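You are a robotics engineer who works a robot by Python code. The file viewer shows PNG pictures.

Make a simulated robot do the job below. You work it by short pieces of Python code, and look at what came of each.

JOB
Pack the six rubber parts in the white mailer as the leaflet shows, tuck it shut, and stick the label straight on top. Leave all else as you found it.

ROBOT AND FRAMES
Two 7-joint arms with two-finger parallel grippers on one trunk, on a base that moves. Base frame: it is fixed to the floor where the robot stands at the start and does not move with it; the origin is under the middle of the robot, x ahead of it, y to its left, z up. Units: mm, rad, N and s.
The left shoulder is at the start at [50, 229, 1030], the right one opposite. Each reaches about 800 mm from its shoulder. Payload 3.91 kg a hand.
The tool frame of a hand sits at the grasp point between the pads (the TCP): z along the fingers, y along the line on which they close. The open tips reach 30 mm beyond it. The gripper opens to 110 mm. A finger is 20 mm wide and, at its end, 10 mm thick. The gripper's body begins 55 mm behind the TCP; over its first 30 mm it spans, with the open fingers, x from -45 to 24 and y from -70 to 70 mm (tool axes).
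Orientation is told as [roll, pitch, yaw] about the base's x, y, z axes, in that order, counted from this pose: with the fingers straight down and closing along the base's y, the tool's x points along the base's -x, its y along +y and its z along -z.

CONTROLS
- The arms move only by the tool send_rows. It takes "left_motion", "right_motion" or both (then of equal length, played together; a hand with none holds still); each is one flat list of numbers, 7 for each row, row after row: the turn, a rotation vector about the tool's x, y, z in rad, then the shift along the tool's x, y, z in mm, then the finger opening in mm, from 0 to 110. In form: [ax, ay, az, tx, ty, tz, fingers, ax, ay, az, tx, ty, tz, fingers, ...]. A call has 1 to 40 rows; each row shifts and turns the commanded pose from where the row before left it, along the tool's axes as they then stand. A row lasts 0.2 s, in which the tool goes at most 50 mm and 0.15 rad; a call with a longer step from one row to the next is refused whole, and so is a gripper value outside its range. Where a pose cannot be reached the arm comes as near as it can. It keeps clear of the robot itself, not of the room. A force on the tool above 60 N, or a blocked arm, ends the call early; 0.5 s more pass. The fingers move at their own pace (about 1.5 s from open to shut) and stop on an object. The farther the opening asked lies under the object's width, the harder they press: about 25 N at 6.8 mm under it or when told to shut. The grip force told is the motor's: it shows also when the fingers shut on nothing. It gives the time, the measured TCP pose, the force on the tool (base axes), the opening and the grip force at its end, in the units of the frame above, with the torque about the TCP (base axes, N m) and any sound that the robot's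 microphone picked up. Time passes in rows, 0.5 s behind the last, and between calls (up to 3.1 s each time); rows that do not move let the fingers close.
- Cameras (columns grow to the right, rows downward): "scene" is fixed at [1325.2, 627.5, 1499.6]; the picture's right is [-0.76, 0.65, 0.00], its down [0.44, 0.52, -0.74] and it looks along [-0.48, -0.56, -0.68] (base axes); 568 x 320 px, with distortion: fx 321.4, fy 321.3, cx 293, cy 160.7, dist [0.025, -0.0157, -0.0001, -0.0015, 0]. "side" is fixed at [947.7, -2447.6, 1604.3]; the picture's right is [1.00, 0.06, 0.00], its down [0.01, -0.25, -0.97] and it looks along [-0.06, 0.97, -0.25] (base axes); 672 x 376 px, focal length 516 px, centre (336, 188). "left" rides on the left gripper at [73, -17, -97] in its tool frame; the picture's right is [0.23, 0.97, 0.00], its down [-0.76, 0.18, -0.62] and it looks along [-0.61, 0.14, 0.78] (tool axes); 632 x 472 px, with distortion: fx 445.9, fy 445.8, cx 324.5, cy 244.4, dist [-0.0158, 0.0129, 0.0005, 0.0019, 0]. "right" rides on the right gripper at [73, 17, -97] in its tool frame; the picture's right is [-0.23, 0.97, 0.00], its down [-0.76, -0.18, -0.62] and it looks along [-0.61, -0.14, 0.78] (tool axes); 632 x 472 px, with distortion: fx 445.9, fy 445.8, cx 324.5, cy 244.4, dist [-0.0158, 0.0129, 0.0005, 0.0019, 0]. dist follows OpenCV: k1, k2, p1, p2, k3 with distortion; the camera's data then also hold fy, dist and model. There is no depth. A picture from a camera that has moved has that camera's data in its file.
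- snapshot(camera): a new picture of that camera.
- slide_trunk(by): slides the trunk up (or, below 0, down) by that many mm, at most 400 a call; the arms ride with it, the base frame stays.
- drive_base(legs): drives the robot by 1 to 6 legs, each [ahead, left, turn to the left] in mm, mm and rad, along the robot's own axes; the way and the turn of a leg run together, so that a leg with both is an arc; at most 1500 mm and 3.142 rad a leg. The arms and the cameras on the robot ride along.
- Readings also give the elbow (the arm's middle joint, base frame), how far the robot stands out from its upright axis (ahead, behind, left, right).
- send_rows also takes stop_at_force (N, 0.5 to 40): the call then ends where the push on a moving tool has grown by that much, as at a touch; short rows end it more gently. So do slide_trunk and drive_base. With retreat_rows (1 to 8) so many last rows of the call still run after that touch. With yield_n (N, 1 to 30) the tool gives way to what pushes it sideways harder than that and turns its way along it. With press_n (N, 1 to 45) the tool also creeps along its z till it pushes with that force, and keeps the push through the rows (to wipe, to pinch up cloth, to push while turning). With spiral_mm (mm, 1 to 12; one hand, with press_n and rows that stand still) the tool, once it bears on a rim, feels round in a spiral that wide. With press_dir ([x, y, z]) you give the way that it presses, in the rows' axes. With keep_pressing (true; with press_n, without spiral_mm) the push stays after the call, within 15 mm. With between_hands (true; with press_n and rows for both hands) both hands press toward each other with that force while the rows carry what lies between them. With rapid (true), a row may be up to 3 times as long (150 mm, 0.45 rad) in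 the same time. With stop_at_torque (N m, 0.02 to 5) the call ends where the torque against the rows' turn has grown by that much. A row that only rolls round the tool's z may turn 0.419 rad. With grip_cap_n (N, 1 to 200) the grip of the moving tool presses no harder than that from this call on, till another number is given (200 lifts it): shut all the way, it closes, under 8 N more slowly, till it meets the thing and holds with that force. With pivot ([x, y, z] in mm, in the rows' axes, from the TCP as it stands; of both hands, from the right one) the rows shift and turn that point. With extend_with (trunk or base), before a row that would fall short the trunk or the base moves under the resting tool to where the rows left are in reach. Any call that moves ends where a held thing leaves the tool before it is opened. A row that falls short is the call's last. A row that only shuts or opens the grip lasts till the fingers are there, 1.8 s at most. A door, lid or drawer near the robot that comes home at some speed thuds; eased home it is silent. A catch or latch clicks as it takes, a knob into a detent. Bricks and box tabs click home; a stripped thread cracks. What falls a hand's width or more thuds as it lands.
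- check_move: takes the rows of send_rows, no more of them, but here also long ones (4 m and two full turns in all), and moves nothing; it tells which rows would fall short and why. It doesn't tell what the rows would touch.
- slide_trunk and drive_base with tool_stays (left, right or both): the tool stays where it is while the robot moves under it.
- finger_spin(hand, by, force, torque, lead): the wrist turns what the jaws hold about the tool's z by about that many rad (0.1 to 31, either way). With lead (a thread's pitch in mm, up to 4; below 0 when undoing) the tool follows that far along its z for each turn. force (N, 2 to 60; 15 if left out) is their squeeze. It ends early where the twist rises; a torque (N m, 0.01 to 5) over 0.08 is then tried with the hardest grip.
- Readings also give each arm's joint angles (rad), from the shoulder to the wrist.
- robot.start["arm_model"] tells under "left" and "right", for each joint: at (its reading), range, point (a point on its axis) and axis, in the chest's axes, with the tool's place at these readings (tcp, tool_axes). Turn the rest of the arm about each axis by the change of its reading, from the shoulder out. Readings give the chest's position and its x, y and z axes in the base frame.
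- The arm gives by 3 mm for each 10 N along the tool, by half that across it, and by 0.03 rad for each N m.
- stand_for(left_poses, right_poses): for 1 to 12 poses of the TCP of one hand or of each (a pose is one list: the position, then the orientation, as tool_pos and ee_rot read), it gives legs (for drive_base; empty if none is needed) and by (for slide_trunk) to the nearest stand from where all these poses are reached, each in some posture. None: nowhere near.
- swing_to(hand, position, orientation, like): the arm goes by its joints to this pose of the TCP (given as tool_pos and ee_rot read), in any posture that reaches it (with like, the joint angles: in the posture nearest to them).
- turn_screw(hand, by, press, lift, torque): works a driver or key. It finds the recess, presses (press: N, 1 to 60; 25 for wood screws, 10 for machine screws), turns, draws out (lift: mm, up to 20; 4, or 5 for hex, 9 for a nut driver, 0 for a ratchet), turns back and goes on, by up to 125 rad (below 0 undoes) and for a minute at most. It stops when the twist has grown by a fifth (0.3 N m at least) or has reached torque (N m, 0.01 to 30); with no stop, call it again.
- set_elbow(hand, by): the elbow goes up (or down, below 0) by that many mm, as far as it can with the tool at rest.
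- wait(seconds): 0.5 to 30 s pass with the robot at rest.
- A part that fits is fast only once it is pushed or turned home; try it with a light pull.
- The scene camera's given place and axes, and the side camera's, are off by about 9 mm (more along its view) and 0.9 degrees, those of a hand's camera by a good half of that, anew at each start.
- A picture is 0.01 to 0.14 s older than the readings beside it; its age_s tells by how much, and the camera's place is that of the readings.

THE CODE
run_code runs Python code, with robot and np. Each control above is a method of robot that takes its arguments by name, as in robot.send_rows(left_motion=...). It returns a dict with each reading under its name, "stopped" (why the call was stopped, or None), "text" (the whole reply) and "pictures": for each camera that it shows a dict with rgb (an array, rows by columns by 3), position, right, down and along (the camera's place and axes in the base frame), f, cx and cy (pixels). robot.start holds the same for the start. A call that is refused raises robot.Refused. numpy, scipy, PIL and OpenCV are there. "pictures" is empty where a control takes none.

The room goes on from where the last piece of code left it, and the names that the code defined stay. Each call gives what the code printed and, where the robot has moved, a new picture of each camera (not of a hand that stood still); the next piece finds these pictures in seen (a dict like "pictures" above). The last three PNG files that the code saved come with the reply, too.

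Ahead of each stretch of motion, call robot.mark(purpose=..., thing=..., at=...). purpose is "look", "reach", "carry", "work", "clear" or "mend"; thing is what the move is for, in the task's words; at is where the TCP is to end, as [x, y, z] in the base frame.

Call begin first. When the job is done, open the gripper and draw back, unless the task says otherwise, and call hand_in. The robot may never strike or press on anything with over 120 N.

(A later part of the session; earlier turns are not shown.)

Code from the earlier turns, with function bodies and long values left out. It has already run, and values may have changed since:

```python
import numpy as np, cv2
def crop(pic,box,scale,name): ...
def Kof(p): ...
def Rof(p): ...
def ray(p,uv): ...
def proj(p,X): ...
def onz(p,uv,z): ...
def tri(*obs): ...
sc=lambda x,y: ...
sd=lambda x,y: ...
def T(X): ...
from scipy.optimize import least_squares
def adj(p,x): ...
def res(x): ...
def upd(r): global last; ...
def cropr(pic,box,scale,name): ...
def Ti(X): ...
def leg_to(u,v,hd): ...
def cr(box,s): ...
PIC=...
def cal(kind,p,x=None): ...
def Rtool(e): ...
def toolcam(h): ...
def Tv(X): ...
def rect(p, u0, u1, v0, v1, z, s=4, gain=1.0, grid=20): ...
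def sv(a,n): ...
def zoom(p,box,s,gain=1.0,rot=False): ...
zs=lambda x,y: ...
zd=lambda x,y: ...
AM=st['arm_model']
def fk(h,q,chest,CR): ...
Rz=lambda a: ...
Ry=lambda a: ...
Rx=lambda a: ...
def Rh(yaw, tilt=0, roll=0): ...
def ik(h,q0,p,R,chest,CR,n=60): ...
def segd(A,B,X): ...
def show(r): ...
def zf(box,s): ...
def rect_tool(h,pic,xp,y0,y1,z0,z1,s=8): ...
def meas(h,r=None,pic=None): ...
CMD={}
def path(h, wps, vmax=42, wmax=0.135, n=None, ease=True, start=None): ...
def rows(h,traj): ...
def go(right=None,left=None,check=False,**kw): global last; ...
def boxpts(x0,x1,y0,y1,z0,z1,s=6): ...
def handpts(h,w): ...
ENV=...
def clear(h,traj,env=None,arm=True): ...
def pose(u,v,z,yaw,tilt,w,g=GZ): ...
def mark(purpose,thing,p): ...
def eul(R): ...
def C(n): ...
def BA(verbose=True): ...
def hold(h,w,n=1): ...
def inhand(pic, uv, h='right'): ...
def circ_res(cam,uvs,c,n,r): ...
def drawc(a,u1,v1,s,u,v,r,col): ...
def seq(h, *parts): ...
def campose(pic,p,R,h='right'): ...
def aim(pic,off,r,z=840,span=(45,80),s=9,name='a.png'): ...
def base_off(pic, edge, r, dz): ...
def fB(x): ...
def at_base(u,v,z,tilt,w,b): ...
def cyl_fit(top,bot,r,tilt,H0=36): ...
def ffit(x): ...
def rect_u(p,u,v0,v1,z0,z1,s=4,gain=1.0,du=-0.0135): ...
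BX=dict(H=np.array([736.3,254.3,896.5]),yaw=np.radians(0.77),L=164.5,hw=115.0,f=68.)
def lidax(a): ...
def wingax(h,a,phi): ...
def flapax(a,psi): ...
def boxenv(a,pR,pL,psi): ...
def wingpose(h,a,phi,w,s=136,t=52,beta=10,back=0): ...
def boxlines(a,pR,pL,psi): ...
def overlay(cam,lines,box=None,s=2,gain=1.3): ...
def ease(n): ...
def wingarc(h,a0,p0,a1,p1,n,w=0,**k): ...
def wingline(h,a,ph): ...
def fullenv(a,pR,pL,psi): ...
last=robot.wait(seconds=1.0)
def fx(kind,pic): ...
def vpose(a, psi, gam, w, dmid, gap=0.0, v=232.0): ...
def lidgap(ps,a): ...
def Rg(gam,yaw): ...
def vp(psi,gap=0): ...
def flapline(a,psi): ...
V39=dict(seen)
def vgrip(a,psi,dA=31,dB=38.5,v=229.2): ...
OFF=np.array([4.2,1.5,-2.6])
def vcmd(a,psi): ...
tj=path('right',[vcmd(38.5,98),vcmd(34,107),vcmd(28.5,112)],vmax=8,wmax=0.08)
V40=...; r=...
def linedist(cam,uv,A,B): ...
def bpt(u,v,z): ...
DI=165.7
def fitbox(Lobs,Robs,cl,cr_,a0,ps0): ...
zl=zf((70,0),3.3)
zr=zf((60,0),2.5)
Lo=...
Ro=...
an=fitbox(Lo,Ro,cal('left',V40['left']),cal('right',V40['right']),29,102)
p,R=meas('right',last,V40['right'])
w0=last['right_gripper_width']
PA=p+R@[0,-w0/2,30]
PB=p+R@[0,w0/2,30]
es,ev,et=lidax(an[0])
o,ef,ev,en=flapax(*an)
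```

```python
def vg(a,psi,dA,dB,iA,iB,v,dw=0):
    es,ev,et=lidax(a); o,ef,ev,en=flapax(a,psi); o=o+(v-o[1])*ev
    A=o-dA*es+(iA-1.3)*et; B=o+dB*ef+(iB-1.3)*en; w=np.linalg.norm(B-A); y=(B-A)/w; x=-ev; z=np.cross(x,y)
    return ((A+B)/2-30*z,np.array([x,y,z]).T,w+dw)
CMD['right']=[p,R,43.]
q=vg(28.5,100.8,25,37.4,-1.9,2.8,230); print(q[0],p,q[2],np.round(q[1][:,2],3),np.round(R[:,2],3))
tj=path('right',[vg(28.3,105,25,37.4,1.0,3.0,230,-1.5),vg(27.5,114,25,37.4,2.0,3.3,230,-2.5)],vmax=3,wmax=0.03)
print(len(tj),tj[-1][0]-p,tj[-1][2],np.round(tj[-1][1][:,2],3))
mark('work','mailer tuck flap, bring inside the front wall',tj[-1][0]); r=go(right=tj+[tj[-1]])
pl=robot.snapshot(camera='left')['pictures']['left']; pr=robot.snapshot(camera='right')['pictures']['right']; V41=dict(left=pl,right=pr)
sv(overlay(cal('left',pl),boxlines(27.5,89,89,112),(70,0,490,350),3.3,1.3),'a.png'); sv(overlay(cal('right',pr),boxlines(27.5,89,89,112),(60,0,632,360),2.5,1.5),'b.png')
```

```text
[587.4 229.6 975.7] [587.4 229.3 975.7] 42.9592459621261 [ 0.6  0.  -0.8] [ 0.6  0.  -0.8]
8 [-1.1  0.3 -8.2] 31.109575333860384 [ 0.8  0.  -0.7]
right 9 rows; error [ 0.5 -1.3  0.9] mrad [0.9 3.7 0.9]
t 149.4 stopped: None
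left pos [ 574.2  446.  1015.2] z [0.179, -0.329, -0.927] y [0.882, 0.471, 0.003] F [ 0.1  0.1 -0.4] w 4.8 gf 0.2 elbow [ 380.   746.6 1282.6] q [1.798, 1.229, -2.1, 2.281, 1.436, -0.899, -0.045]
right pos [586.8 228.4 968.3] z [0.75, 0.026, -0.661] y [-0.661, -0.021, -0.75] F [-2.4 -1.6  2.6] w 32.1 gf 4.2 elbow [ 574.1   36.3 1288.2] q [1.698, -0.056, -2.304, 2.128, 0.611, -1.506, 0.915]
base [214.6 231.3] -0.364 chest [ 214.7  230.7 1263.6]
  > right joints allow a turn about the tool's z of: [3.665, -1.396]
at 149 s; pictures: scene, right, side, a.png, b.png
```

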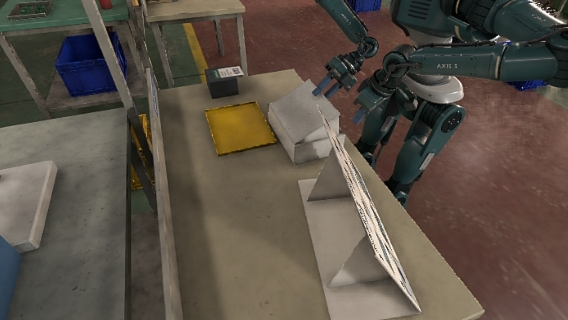

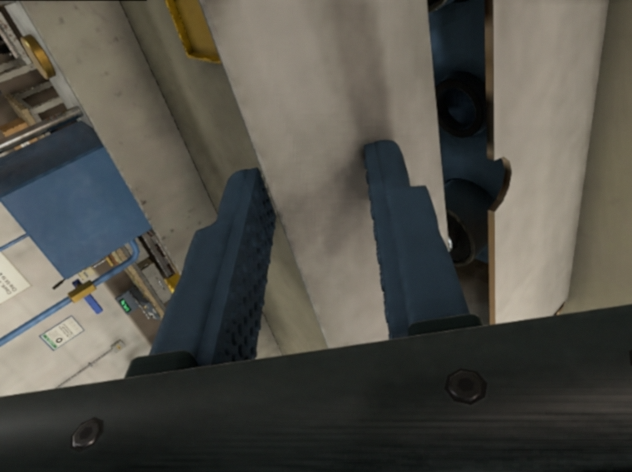

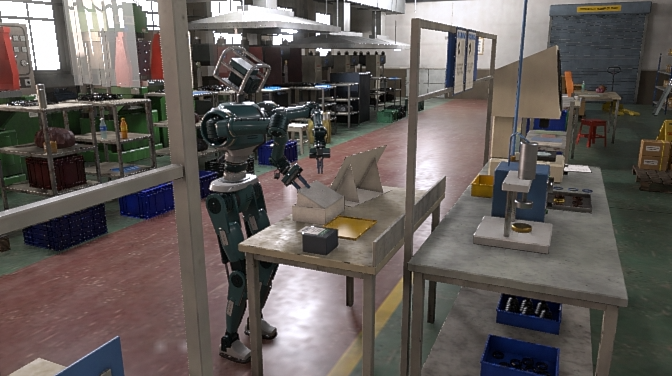

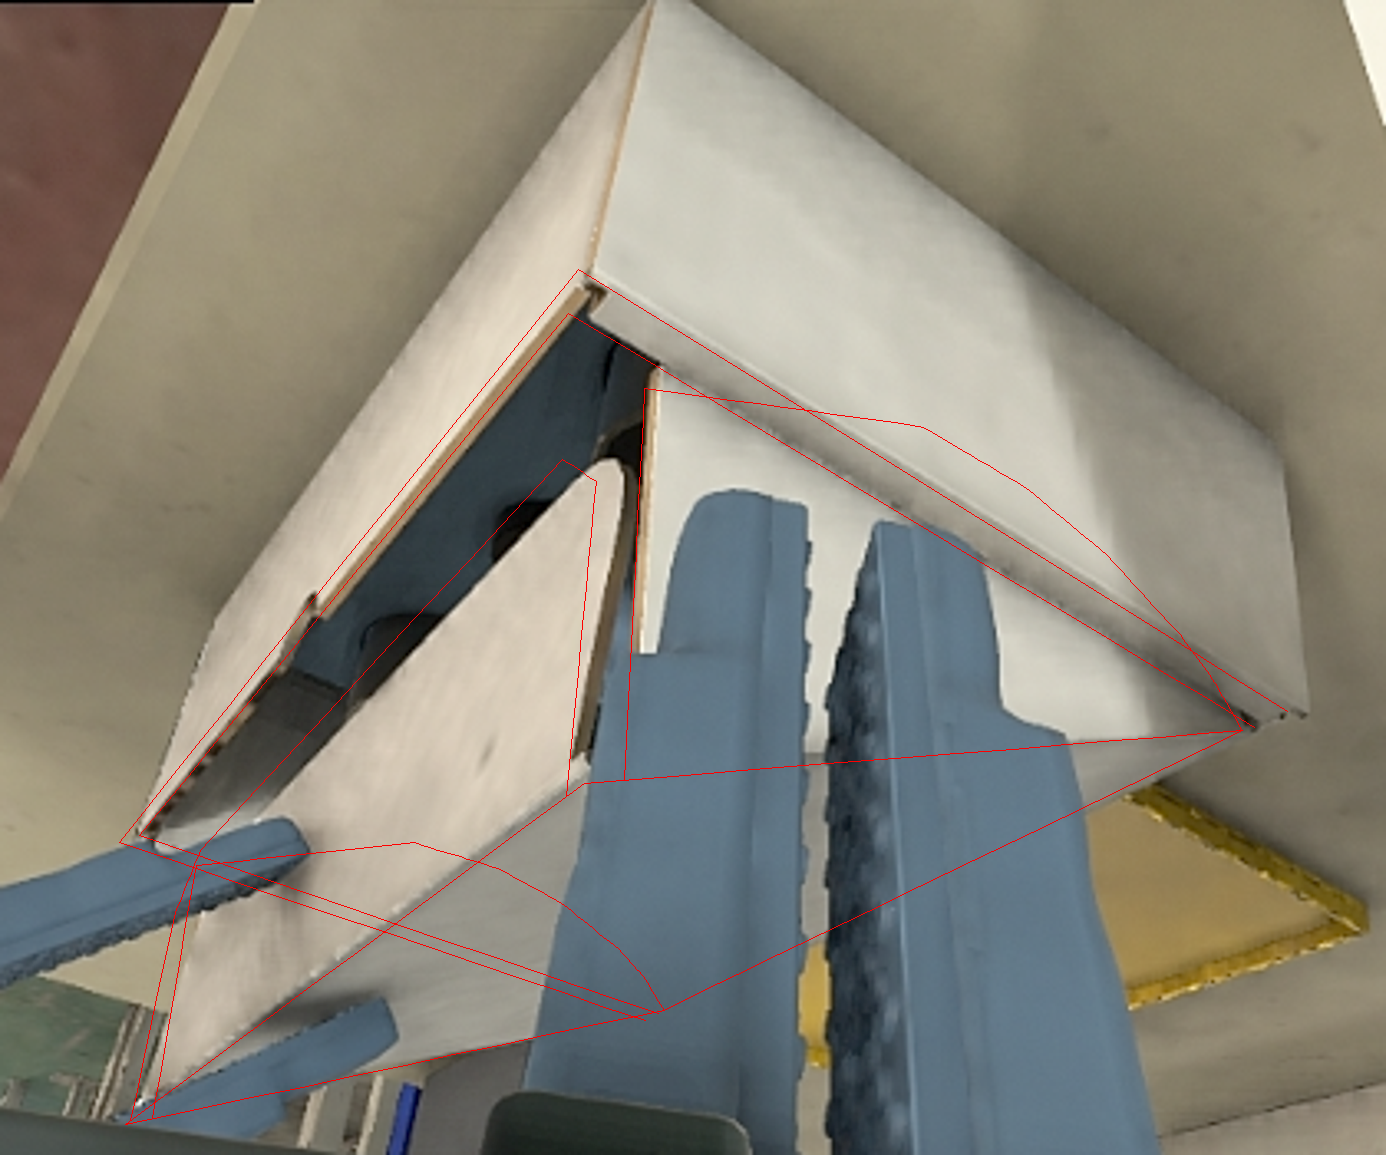

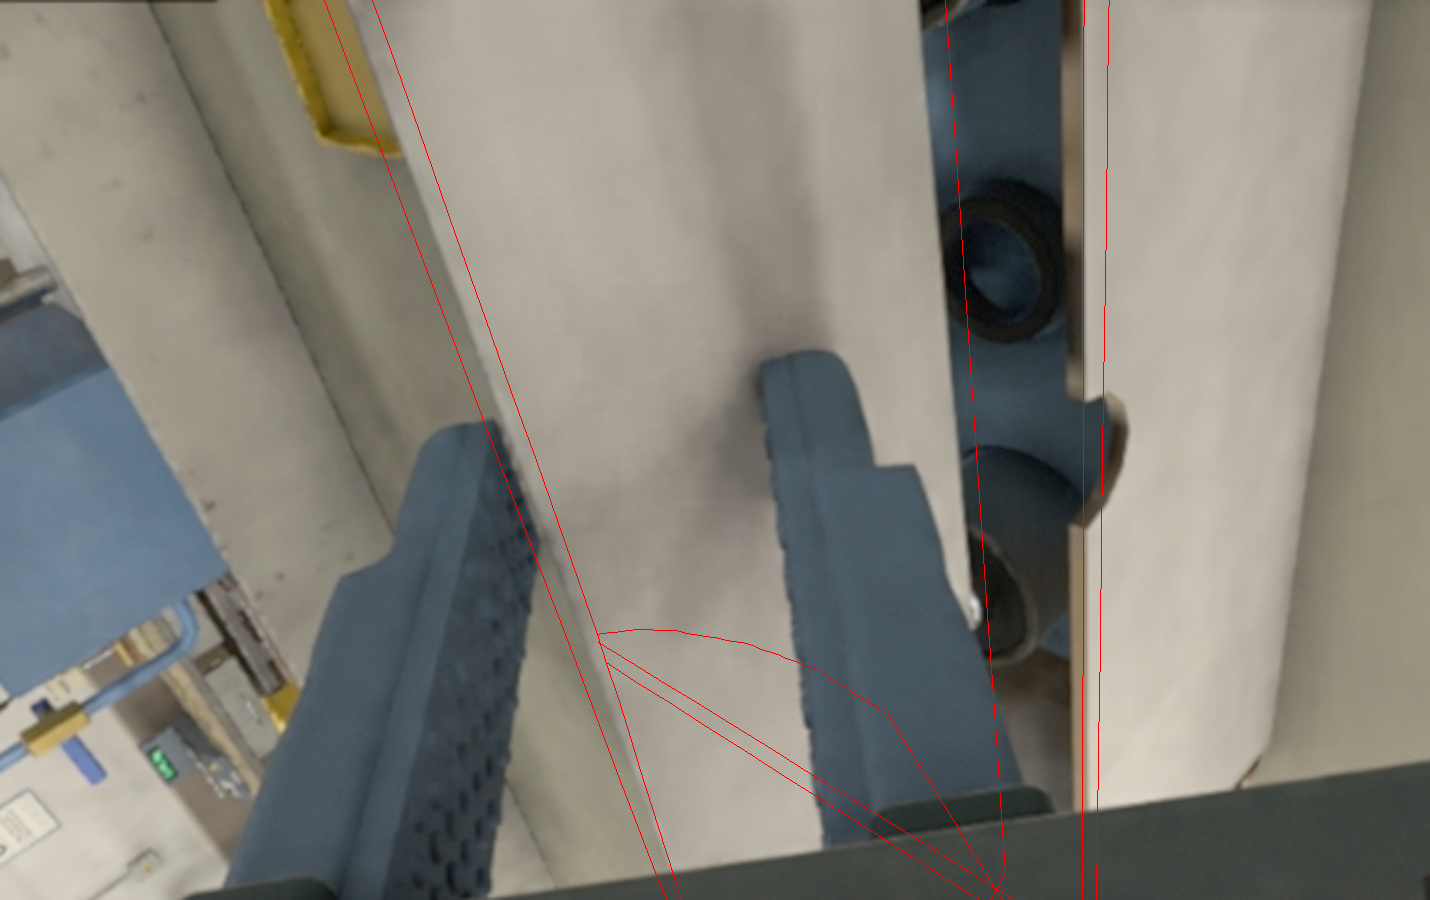

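```python
Lo=[('wout',zl(578,287)),('wout',zl(313,600)),('win',zl(325,620)),('win',zl(585,305)),('lin',zl(590,318)),('lin',zl(655,360)),('tip',zl(590,468)),('tip',zl(430,630)),('tip',zl(262,812)),('side',zl(572,755)),('side',zl(612,540)),('crease',zl(572,768)),('crease',zl(165,1092))]
Ro=[('tip',zr(920,5)),('tip',zr(972,590)),('win',zr(1062,5)),('win',zr(1067,390)),('win',zr(1072,800)),('wout',zr(1082,5)),('wout',zr(1084,530)),('wout',zr(1085,800)),('wbot',zr(1370,5)),('wbot',zr(1273,740))]
an=fitbox(Lo,Ro,cal('left',V41['left']),cal('right',V41['right']),26,117)
p,R=meas('right',last,V41['right']); w0=last['right_gripper_width']; PA=p+R@[0,-w0/2,30]; PB=p+R@[0,w0/2,30]
es,ev,et=lidax(an[0]); o,ef,ev,en=flapax(*an)
dA=BX['L']-(PA-BX['H'])@es; iA=(PA-BX['H'])@et+1.3; dB=(PB-o)@ef; iB=(PB-o)@en+1.3; print('dA,iA,dB,iB',np.round([dA,iA,dB,iB],1))
q0=vg(an[0],an[1],dA,dB,iA,iB,230); dP=CMD['right'][0]-q0[0]; dW=CMD['right'][2]-q0[2]; print(dP,dW)
def vrel(a,psi):
    q=vg(a,psi,dA,dB,iA,iB,230); return (q[0]+dP,q[1],q[2]+dW)
tj=path('right',[vrel(22.5,an[1]-2),vrel(18.5,111)],vmax=6,wmax=0.05)
o,ef,ev,en=flapax(18.5,111); print('tip',Rz(-BX['yaw'])@(o+67.5*ef-BX['H']))
W_=np.array([bpt(u,v,0.5) for u in(-DI,-DI-2.7) for v in np.arange(-126,126,2.)])
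clear('right',tj,{'wall':W_}); r=go(right=tj,check=True)
```

```text
H [746.6 258.3 896.5] yaw 2.22 a,psi [ 25.8 115.9] cams [ 0.4 -0.5 -0.  -0.2  0.1 -0. ] res [ 0.7 -3.  -0.4  0.3 -0.4  0.4  1.3 -0.4  0.1  0.6 -0.2 -0.6  1.1 -0.1 -0.7 -0.5 -0.1  0.5  0.3  0.5  0.6  0.9 -1.6]
tip inside wall by 16.4 height 3.6 radius 149.4
dA,iA,dB,iB [21.6 -0.6 31.7  0.3]
[-0.3  0.1 -0.8] -0.9901148717558854
tip [-153.1   -0.   -15.2]
clearances<40: {('fing', 'wall'): (12.3, 5)} ikerr 0.0000 q [1.63, -0.11, -2.37, 2.1, 0.53, -1.58, 0.98] elbow [ 573.3   54.7 1266.2]
6 rows; every row is in reach
at 149 s; pictures: scene, side
```

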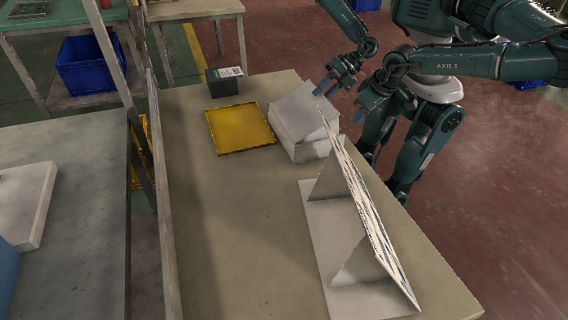

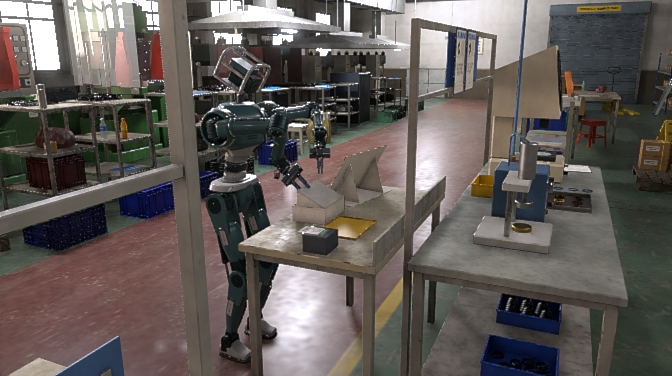

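```python
tj=path('right',[vrel(22,an[1]-2),vrel(17,110)],vmax=6,wmax=0.05)
mark('work','mailer tuck flap, tuck in',tj[-1][0]); r=go(right=tj,stop_at_force=12)
pl=robot.snapshot(camera='left')['pictures']['left']; pr=robot.snapshot(camera='right')['pictures']['right']; V42=dict(left=pl,right=pr)
sv(overlay(cal('left',pl),boxlines(17,89,89,110),(70,0,490,350),3.3,1.3),'a.png'); sv(overlay(cal('right',pr),boxlines(17,89,89,110),(60,0,632,360),2.5,1.5),'b.png')
```

```text
right 7 rows; error [1.1 0.1 1.2] mrad [ 4.1 -2.8  0.5]
t 151.1 stopped: None
left pos [ 574.2  446.2 1015.3] z [0.179, -0.329, -0.927] y [0.882, 0.471, 0.003] F [0.2 0.1 0. ] w 4.8 gf 0.1 elbow [ 380.4  746.  1279.8] q [1.801, 1.23, -2.098, 2.283, 1.442, -0.904, -0.047]
right pos [578.1 229.7 944.9] z [0.8, 0.034, -0.599] y [-0.599, -0.02, -0.8] F [-1.7 -0.2  2.2] w 34.9 gf 4.3 elbow [ 575.4   48.8 1251.9] q [1.59, -0.094, -2.358, 2.094, 0.49, -1.616, 0.958]
base [214.6 231.3] -0.364 chest [ 214.9  230.4 1260.1]
  > right joints allow a turn about the tool's z of: [3.491, -4.189]
at 151 s; pictures: scene, right, side, a.png, b.png
```

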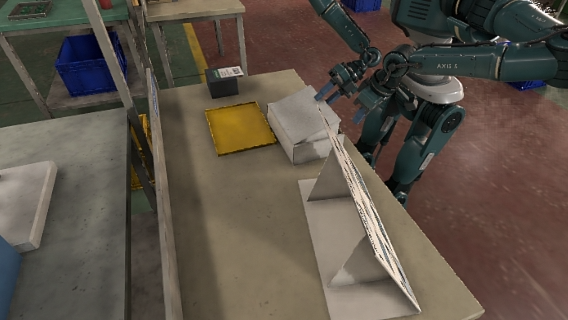

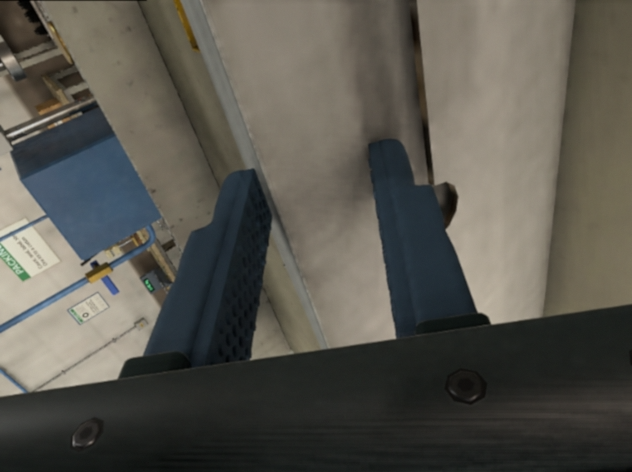

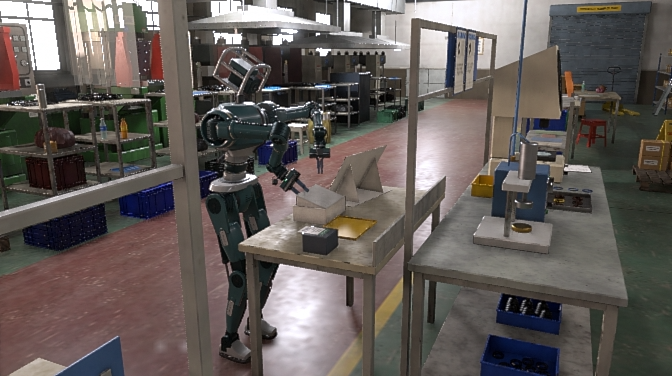

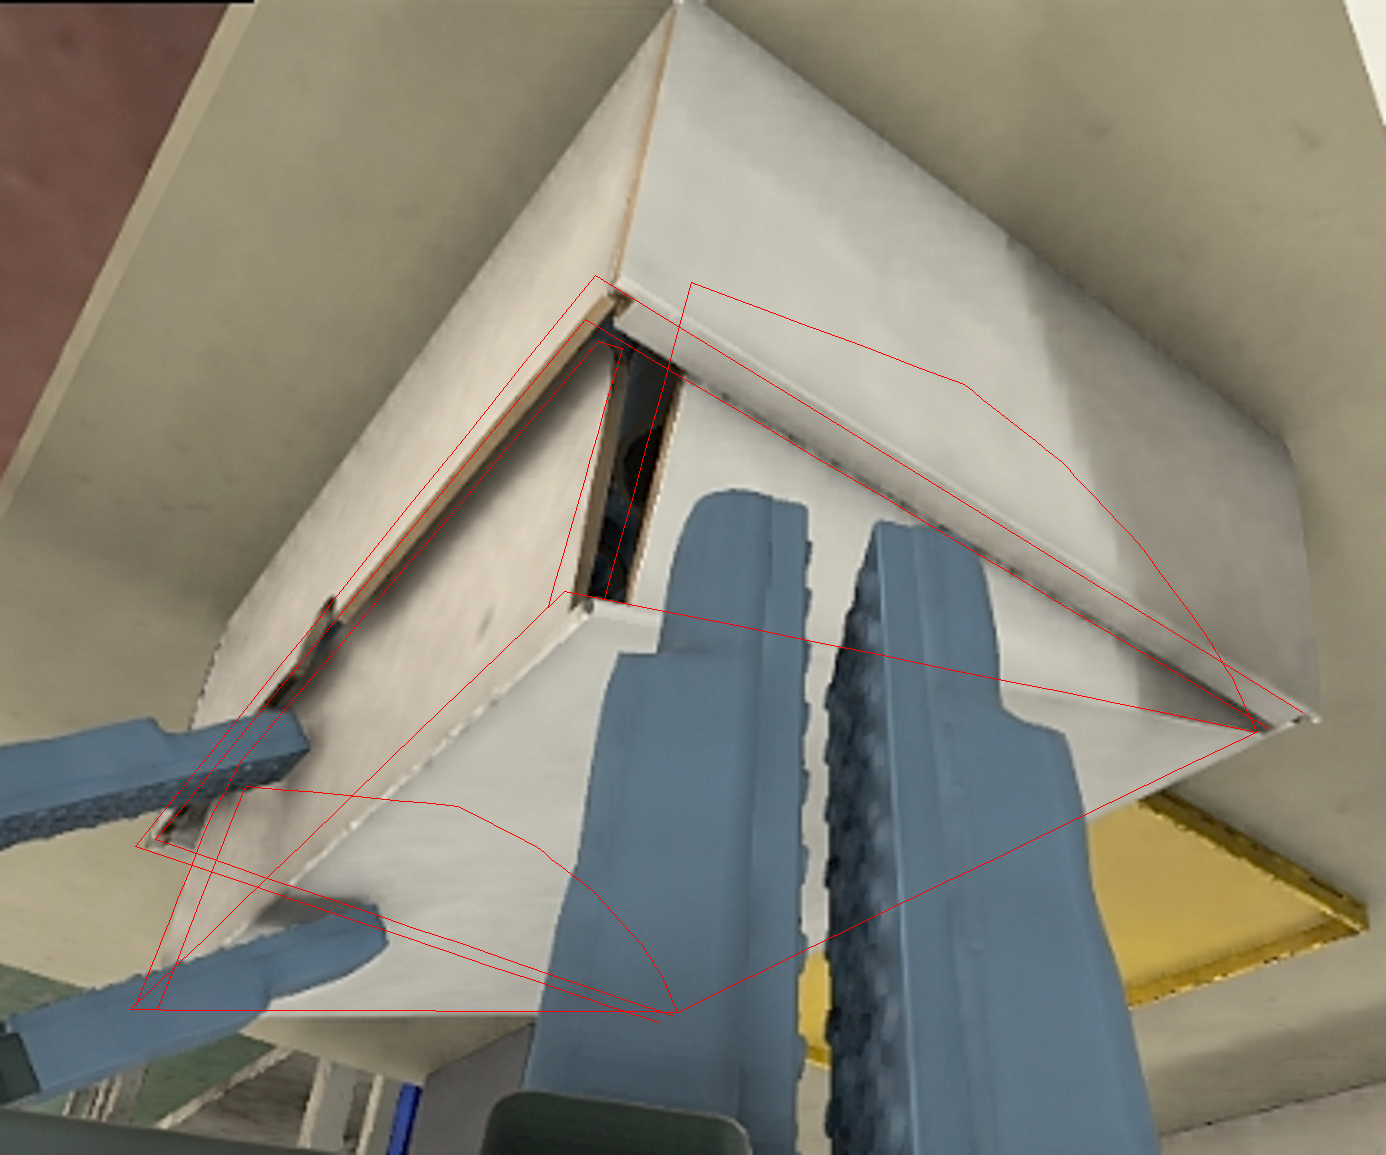

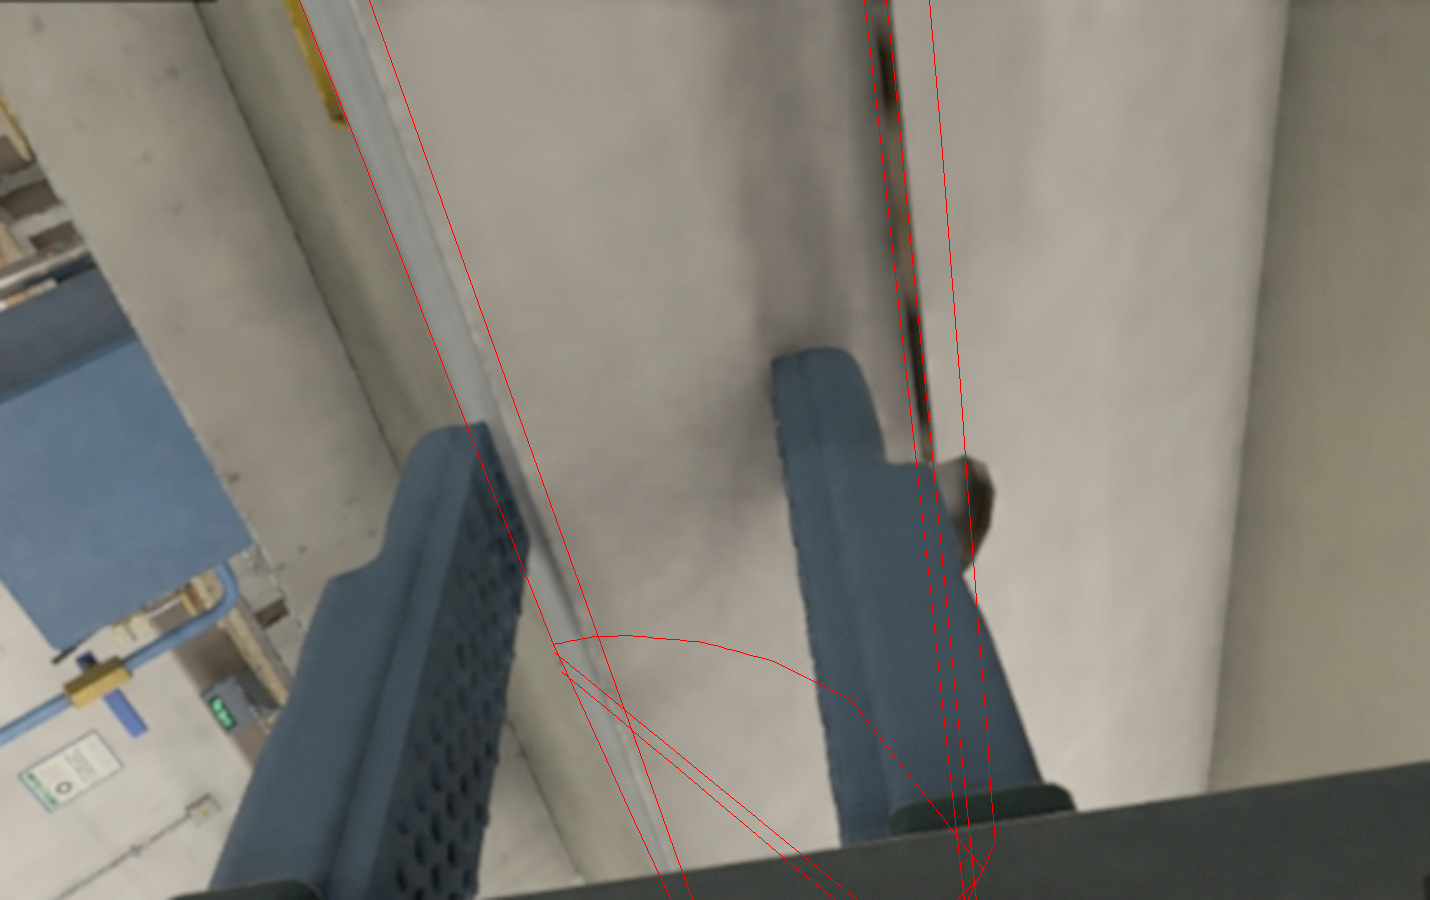

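```python
BX['H']=np.array([748.0,258.6,896.5]); BX['yaw']=np.radians(2.0)
p,R,w_=CMD['right']; PAc=p+R@[0,-w_/2,30]; es,ev,et=lidax(17); sA=(PAc-BX['H'])@es; tA=(PAc-BX['H'])@et; vA=(PAc-BX['H'])@ev; print(sA,tA,vA)
def apose(a,gam,w):
    es,ev,et=lidax(a); R=Rg(gam,90); A=BX['H']+sA*es+tA*et+vA*ev; return (A-R@[0,-w/2,30],R,w)
tj=path('right',[apose(16.5,38,44),apose(14.5,22,57),apose(9,10,62),apose(3,5,62),apose(-2,5,62)],vmax=9,wmax=0.12)
W_=np.array([bpt(u,v,z) for u in(-DI,-DI-2.7) for v in np.arange(-126,126,2.) for z in np.arange(-72,1,3.)])
clear('right',tj,{'wall':W_}); r=go(right=tj,check=True)
if 'fall short' not in r['text']:
    mark('work','mailer lid, press shut',tj[-1][0]); r=go(right=tj,stop_at_force=16)
    p,R=meas('right'); print('A',p+R@[0,-r['right_gripper_width']/2,30])
```

```text
144.3866122301179 -0.20413712726399905 -22.860494214781124
clearances<40: {('fing', 'wall'): (7.9, 0)} ikerr 0.0001 q [1.63, 0.15, -2.14, 1.86, 1.35, -1.04, 0.18] elbow [ 576.7  -25.7 1266.5]
11 rows; every row is in reach
right 11 rows; error [ 1.9 -0.7  2. ] mrad [ 5.2 -4.6  1.3]
t 153.9 stopped: None
left pos [ 574.2  446.2 1015.2] z [0.179, -0.329, -0.927] y [0.882, 0.471, 0.003] F [ 0.3 -0.5  0.5] w 4.8 gf 0.1 elbow [ 377.8  749.4 1283. ] q [1.784, 1.229, -2.094, 2.278, 1.428, -0.897, -0.045]
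right pos [573.  228.9 920.8] z [0.092, 0.008, -0.996] y [-0.995, -0.036, -0.092] F [0.2 0.5 5.1] w 61.5 gf 0.1 elbow [ 576.5  -27.3 1261.8] q [1.595, 0.166, -2.115, 1.854, 1.325, -1.056, 0.175]
base [214.6 231.3] -0.364 chest [ 214.8  229.5 1264.4]
  > right joints allow a turn about the tool's z of: [3.665, -3.142]
A [606.4 230.2 893.8]
at 154 s; pictures: scene, right, side
```

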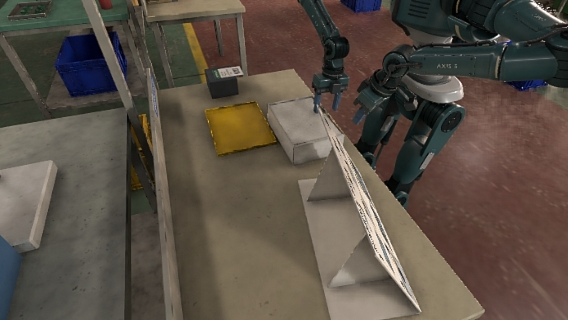

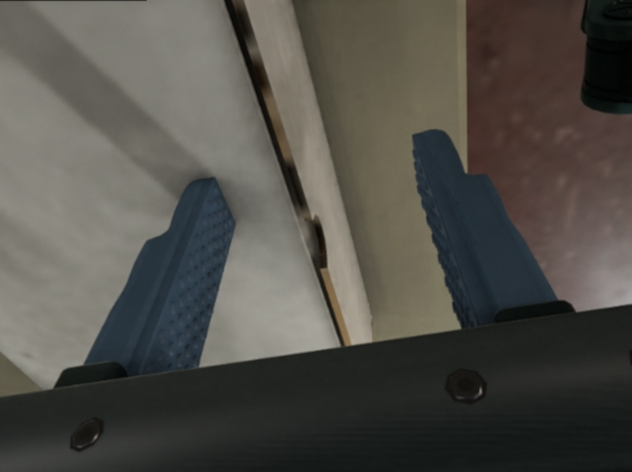

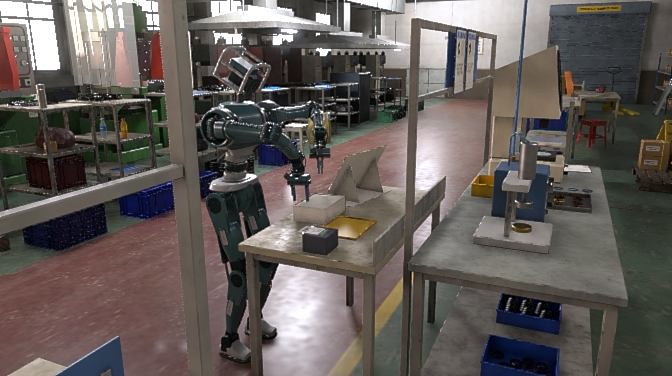

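```python
V43=dict(seen); pl=robot.snapshot(camera='left')['pictures']['left']; V43['left']=pl
sv(zoom(pl,(70,0,490,350),3.3,1.2),'a.png'); sv(zoom(V43['right'],(180,0,480,360),3.5,1.4),'b.png'); print(last['text'])
```

```text
time_s: 153.9
left_tool_pos: [696.7, 208.4, 1015.2]
left_ee_rot: [0.003, -0.384, -1.452]
left_contact_force: [0.1, -0.6, 0.5]
left_wrist_torque: [-0.03, -0.02, 0.02]
left_gripper_width: 4.8
left_gripper_force: 0.1
left_joint angles: [1.784, 1.229, -2.094, 2.278, 1.428, -0.897, -0.045]
left_elbow: [623.2, 562.1, 1283.0]
right_tool_pos: [617.0, 6.2, 920.8]
right_ee_rot: [-0.092, -0.005, 1.237]
right_contact_force: [0.4, 0.4, 5.1]
right_wrist_torque: [-0.03, -0.17, -0.02]
right_gripper_width: 61.5
right_gripper_force: 0.1
right_joint angles: [1.595, 0.166, -2.115, 1.854, 1.325, -1.056, 0.175]
right_elbow: [527.6, -233.9, 1261.8]
right joints allow a turn about the tool's z of: [3.665, -3.142]
trunk travel left (down, up): [-483.0, 20.0]
robot x, y, heading: [283.7, 138.0, -0.364]
stands out: [412.0, 295.0, 582.0, 326.0]
chest position: [283.3, 136.3, 1264.4]
chest axes: [[0.936, -0.3519, 0.0003], [0.3519, 0.936, 0.0], [-0.0003, 0.0001, 1.0]]
at 154 s; pictures: a.png, b.png
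```

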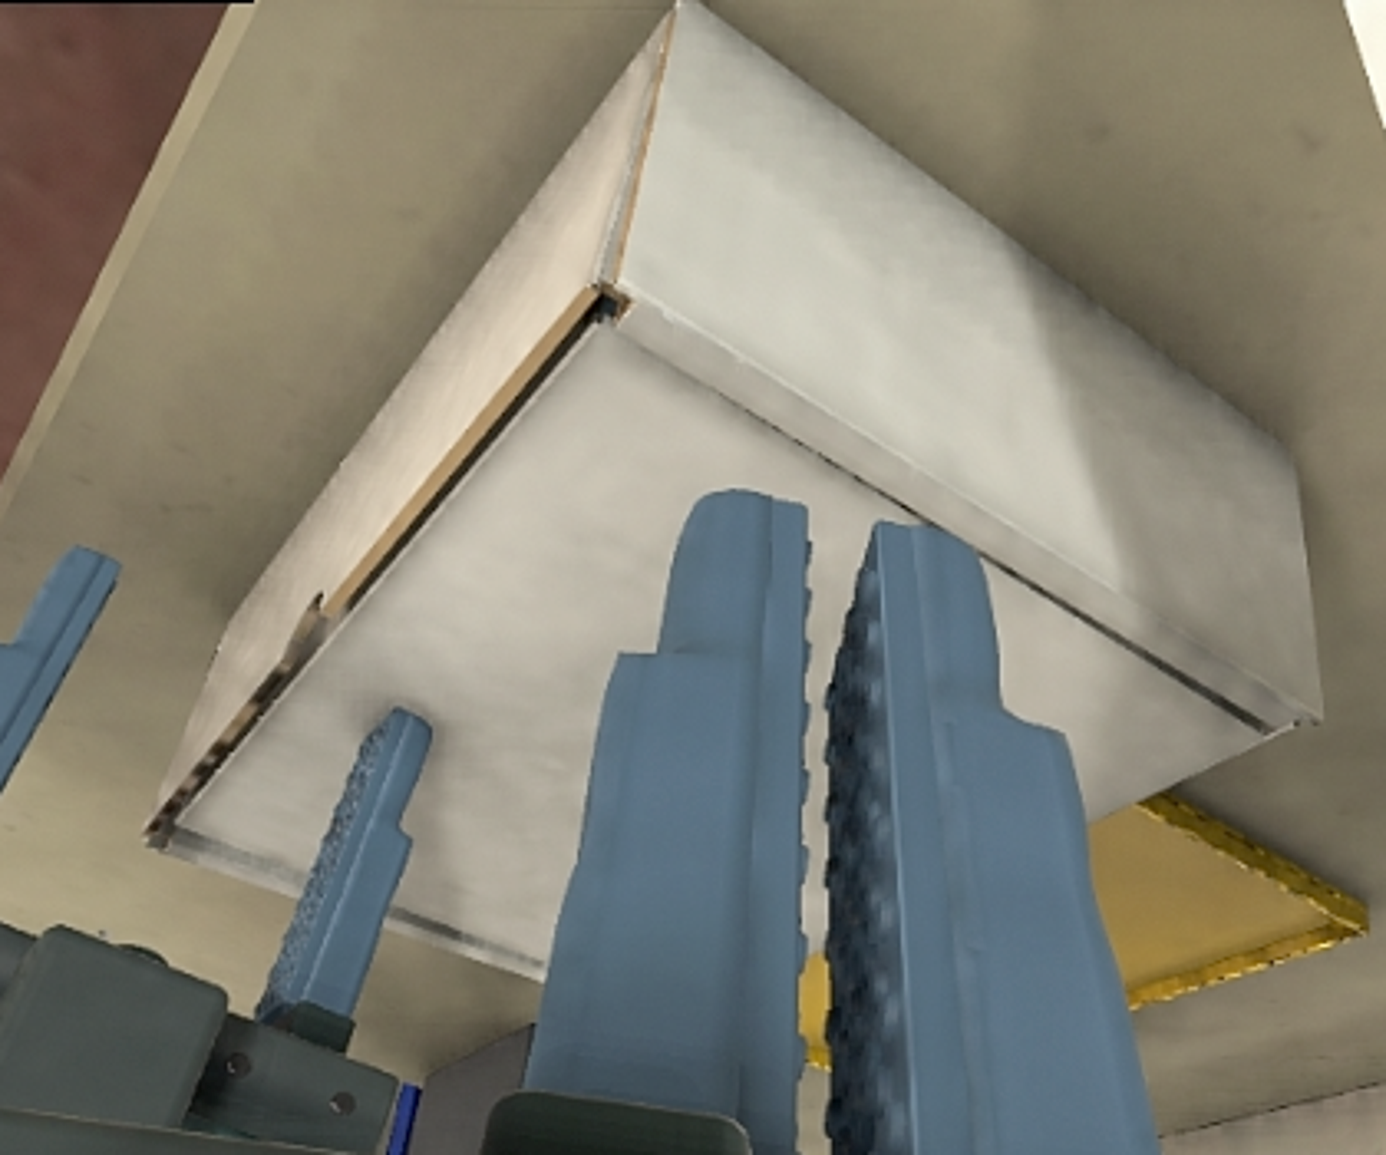

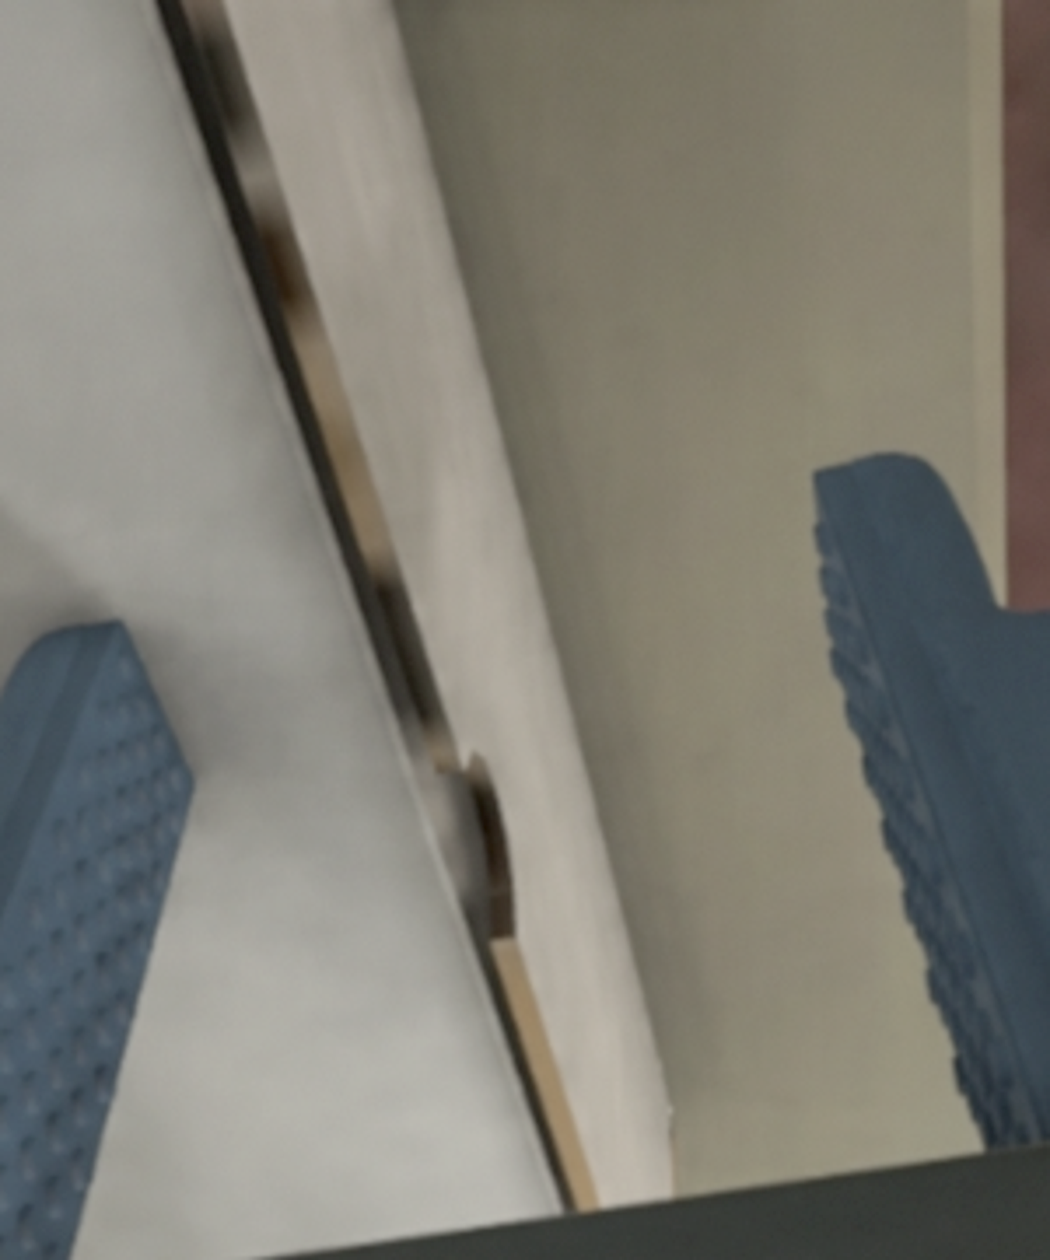

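```python
print(AM['right']['range'], AM['left']['range'])
print(ENV.keys(), [ (k,v.shape) for k,v in ENV.items()])
P0={c:robot.snapshot(camera=c)['pictures'][c] for c in('left','right','scene','side')}
sv(zoom(P0['left'],(0,0,632,472),1.6,1.2,True),'a.png'); sv(zoom(P0['right'],(0,0,632,472),1.6,1.2,True),'b.png'); sv(zoom(P0['scene'],(120,40,480,300),3,1.2),'c.png')
```

```text
[[-1.15192, 2.96706], [-0.40143, 2.56563], [-2.56563, 2.56563], [0.03491, 2.51327], [-2.86234, 2.86234], [-2.00713, 2.00713], [-3.00197, 3.00197]] [[-1.15192, 2.96706], [-0.40143, 2.56563], [-2.56563, 2.56563], [0.03491, 2.51327], [-2.86234, 2.86234], [-2.00713, 2.00713], [-3.00197, 3.00197]]
dict_keys(['lid', 'walls', 'disp', 'leaflet']) [('lid', (17606, 3)), ('walls', (10540, 3)), ('disp', (1884, 3)), ('leaflet', (3000, 3))]
at 154 s; pictures: a.png, b.png, c.png
```

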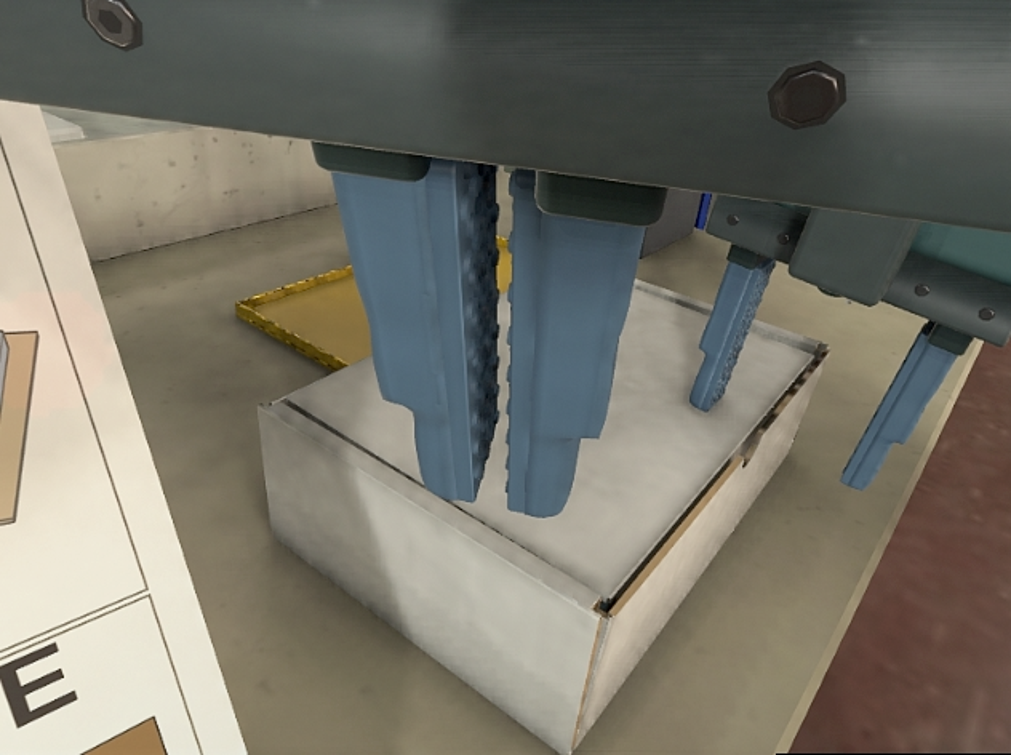

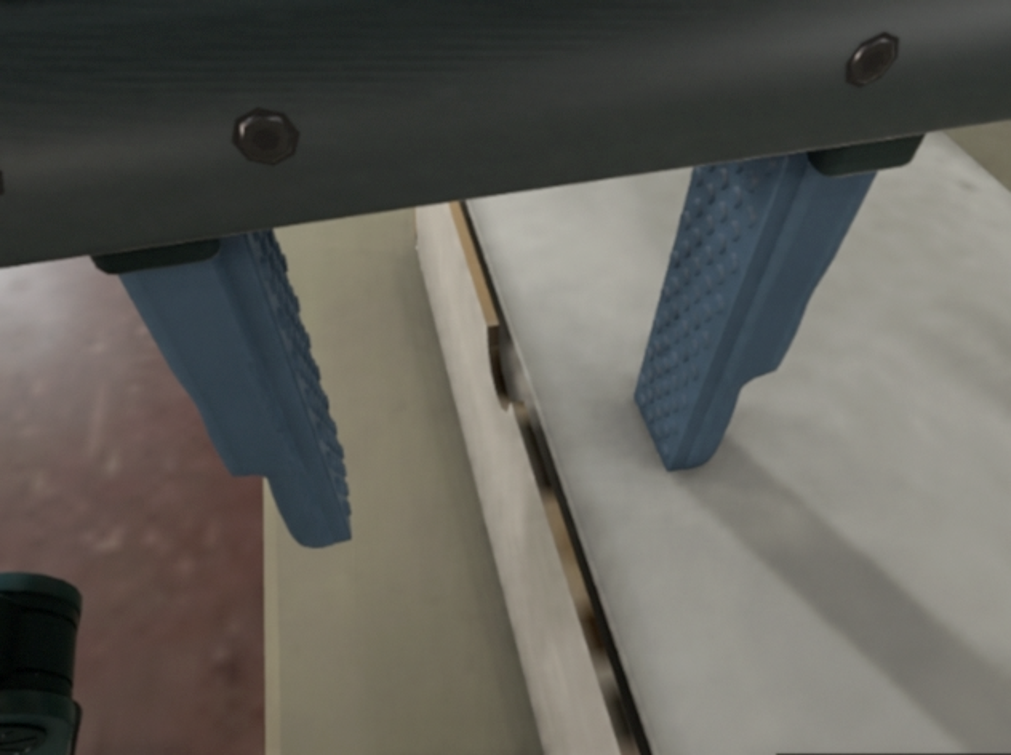

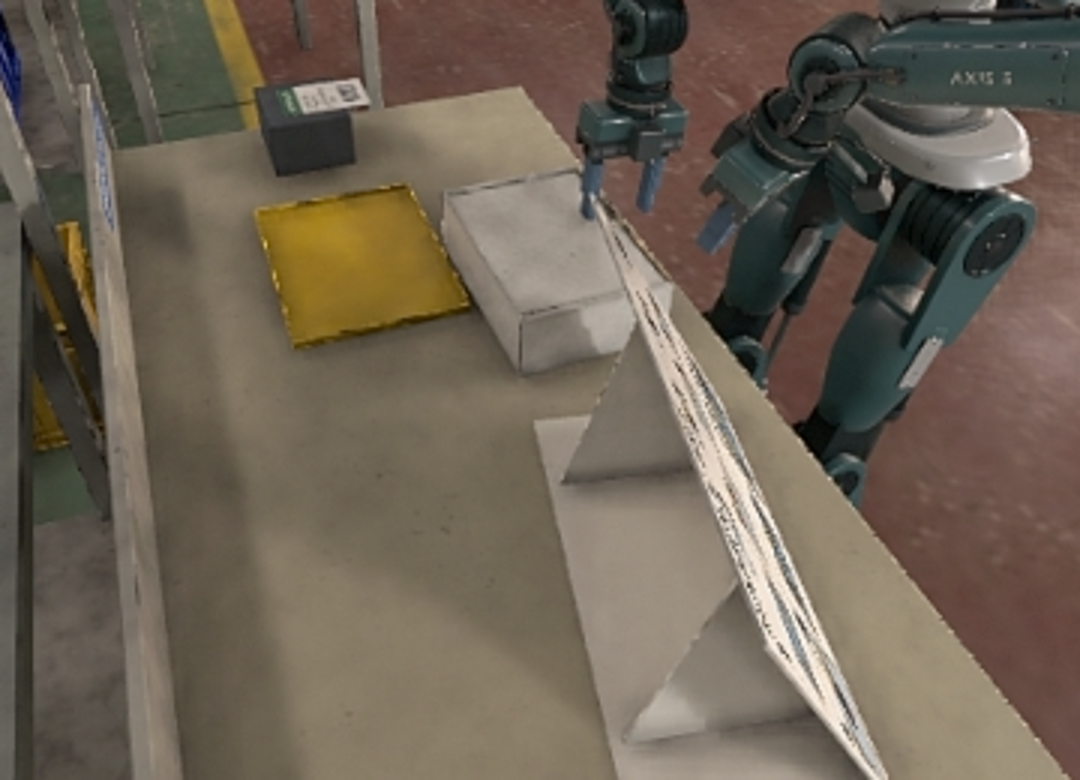

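```python
print({k:(v[0], np.round(T(v[1]['position'])).tolist()) for k,v in PIC.items()})
sv(zoom(P0['side'],(220,90,480,300),4,1.2),'a.png')
import os
print(sorted(os.listdir('.')))
```

```text
{'R1': ('right', [342.0, 6.0, 1315.0]), 'L1': ('left', [280.0, 296.0, 1305.0]), 'R2': ('right', [444.0, 268.0, 1316.0]), 'L2': ('left', [487.0, 560.0, 1307.0]), 'R0': ('right', [342.0, 7.0, 1087.0]), 'L0': ('left', [280.0, 295.0, 1076.0]), 'S': ('scene', [1009.0, 1064.0, 1500.0]), 'D': ('side', [1769.0, -1939.0, 1604.0]), 'R3': ('right', [672.0, 116.0, 1317.0]), 'L3': ('left', [717.0, 409.0, 1307.0]), 'R4': ('right', [726.0, -42.0, 1278.0]), 'R5': ('right', [750.0, -15.0, 997.0]), 'R6': ('right', [750.0, -15.0, 948.0]), 'R7': ('right', [579.0, 338.0, 1004.0]), 'R8': ('right', [589.0, 339.0, 964.0]), 'R9': ('right', [587.0, 338.0, 950.0]), 'R11': ('right', [836.0, 123.0, 992.0]), 'R10': ('right', [579.0, 335.0, 1004.0]), 'R12': ('right', [838.0, 126.0, 949.0]), 'R13': ('right', [588.0, 271.0, 972.0]), 'R15': ('right', [833.0, 0.0, 1002.0]), 'R14': ('right', [578.0, 266.0, 1003.0]), 'R20': ('right', [840.0, 82.0, 1009.0]), 'R23': ('right', [556.0, 128.0, 1027.0]), 'R24': ('right', [806.0, 94.0, 1006.0]), 'R32': ('right', [544.0, 185.0, 1028.0]), 'R33': ('right', [721.0, 2.0, 1180.0]), 'L33': ('left', [716.0, 508.0, 1181.0])}
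['.link', '.mark', '.new', '.shown', 'a.png', 'b.png', 'c.png', 'now.json', 'pics', 'printed.txt', 'scene.png', 'side.png']
at 154 s; pictures: a.png
```

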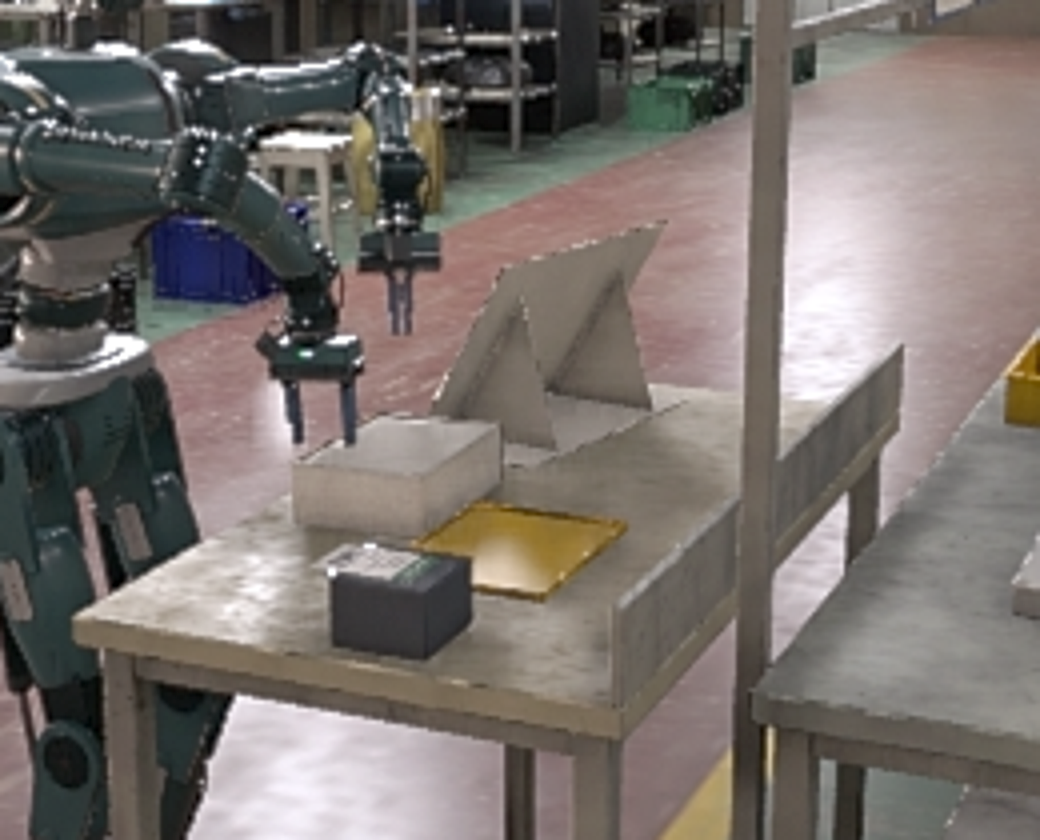

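```python
sv(zoom(PIC['L2'][1],(0,0,632,472),2,1.1,True),'a.png'); sv(zoom(PIC['R4'][1],(0,0,632,472),2,1.1,True),'b.png'); sv(zoom(PIC['R33'][1],(0,0,632,472),2,1.1,True),'c.png')
```

```text
at 154 s; pictures: a.png, b.png, c.png
```

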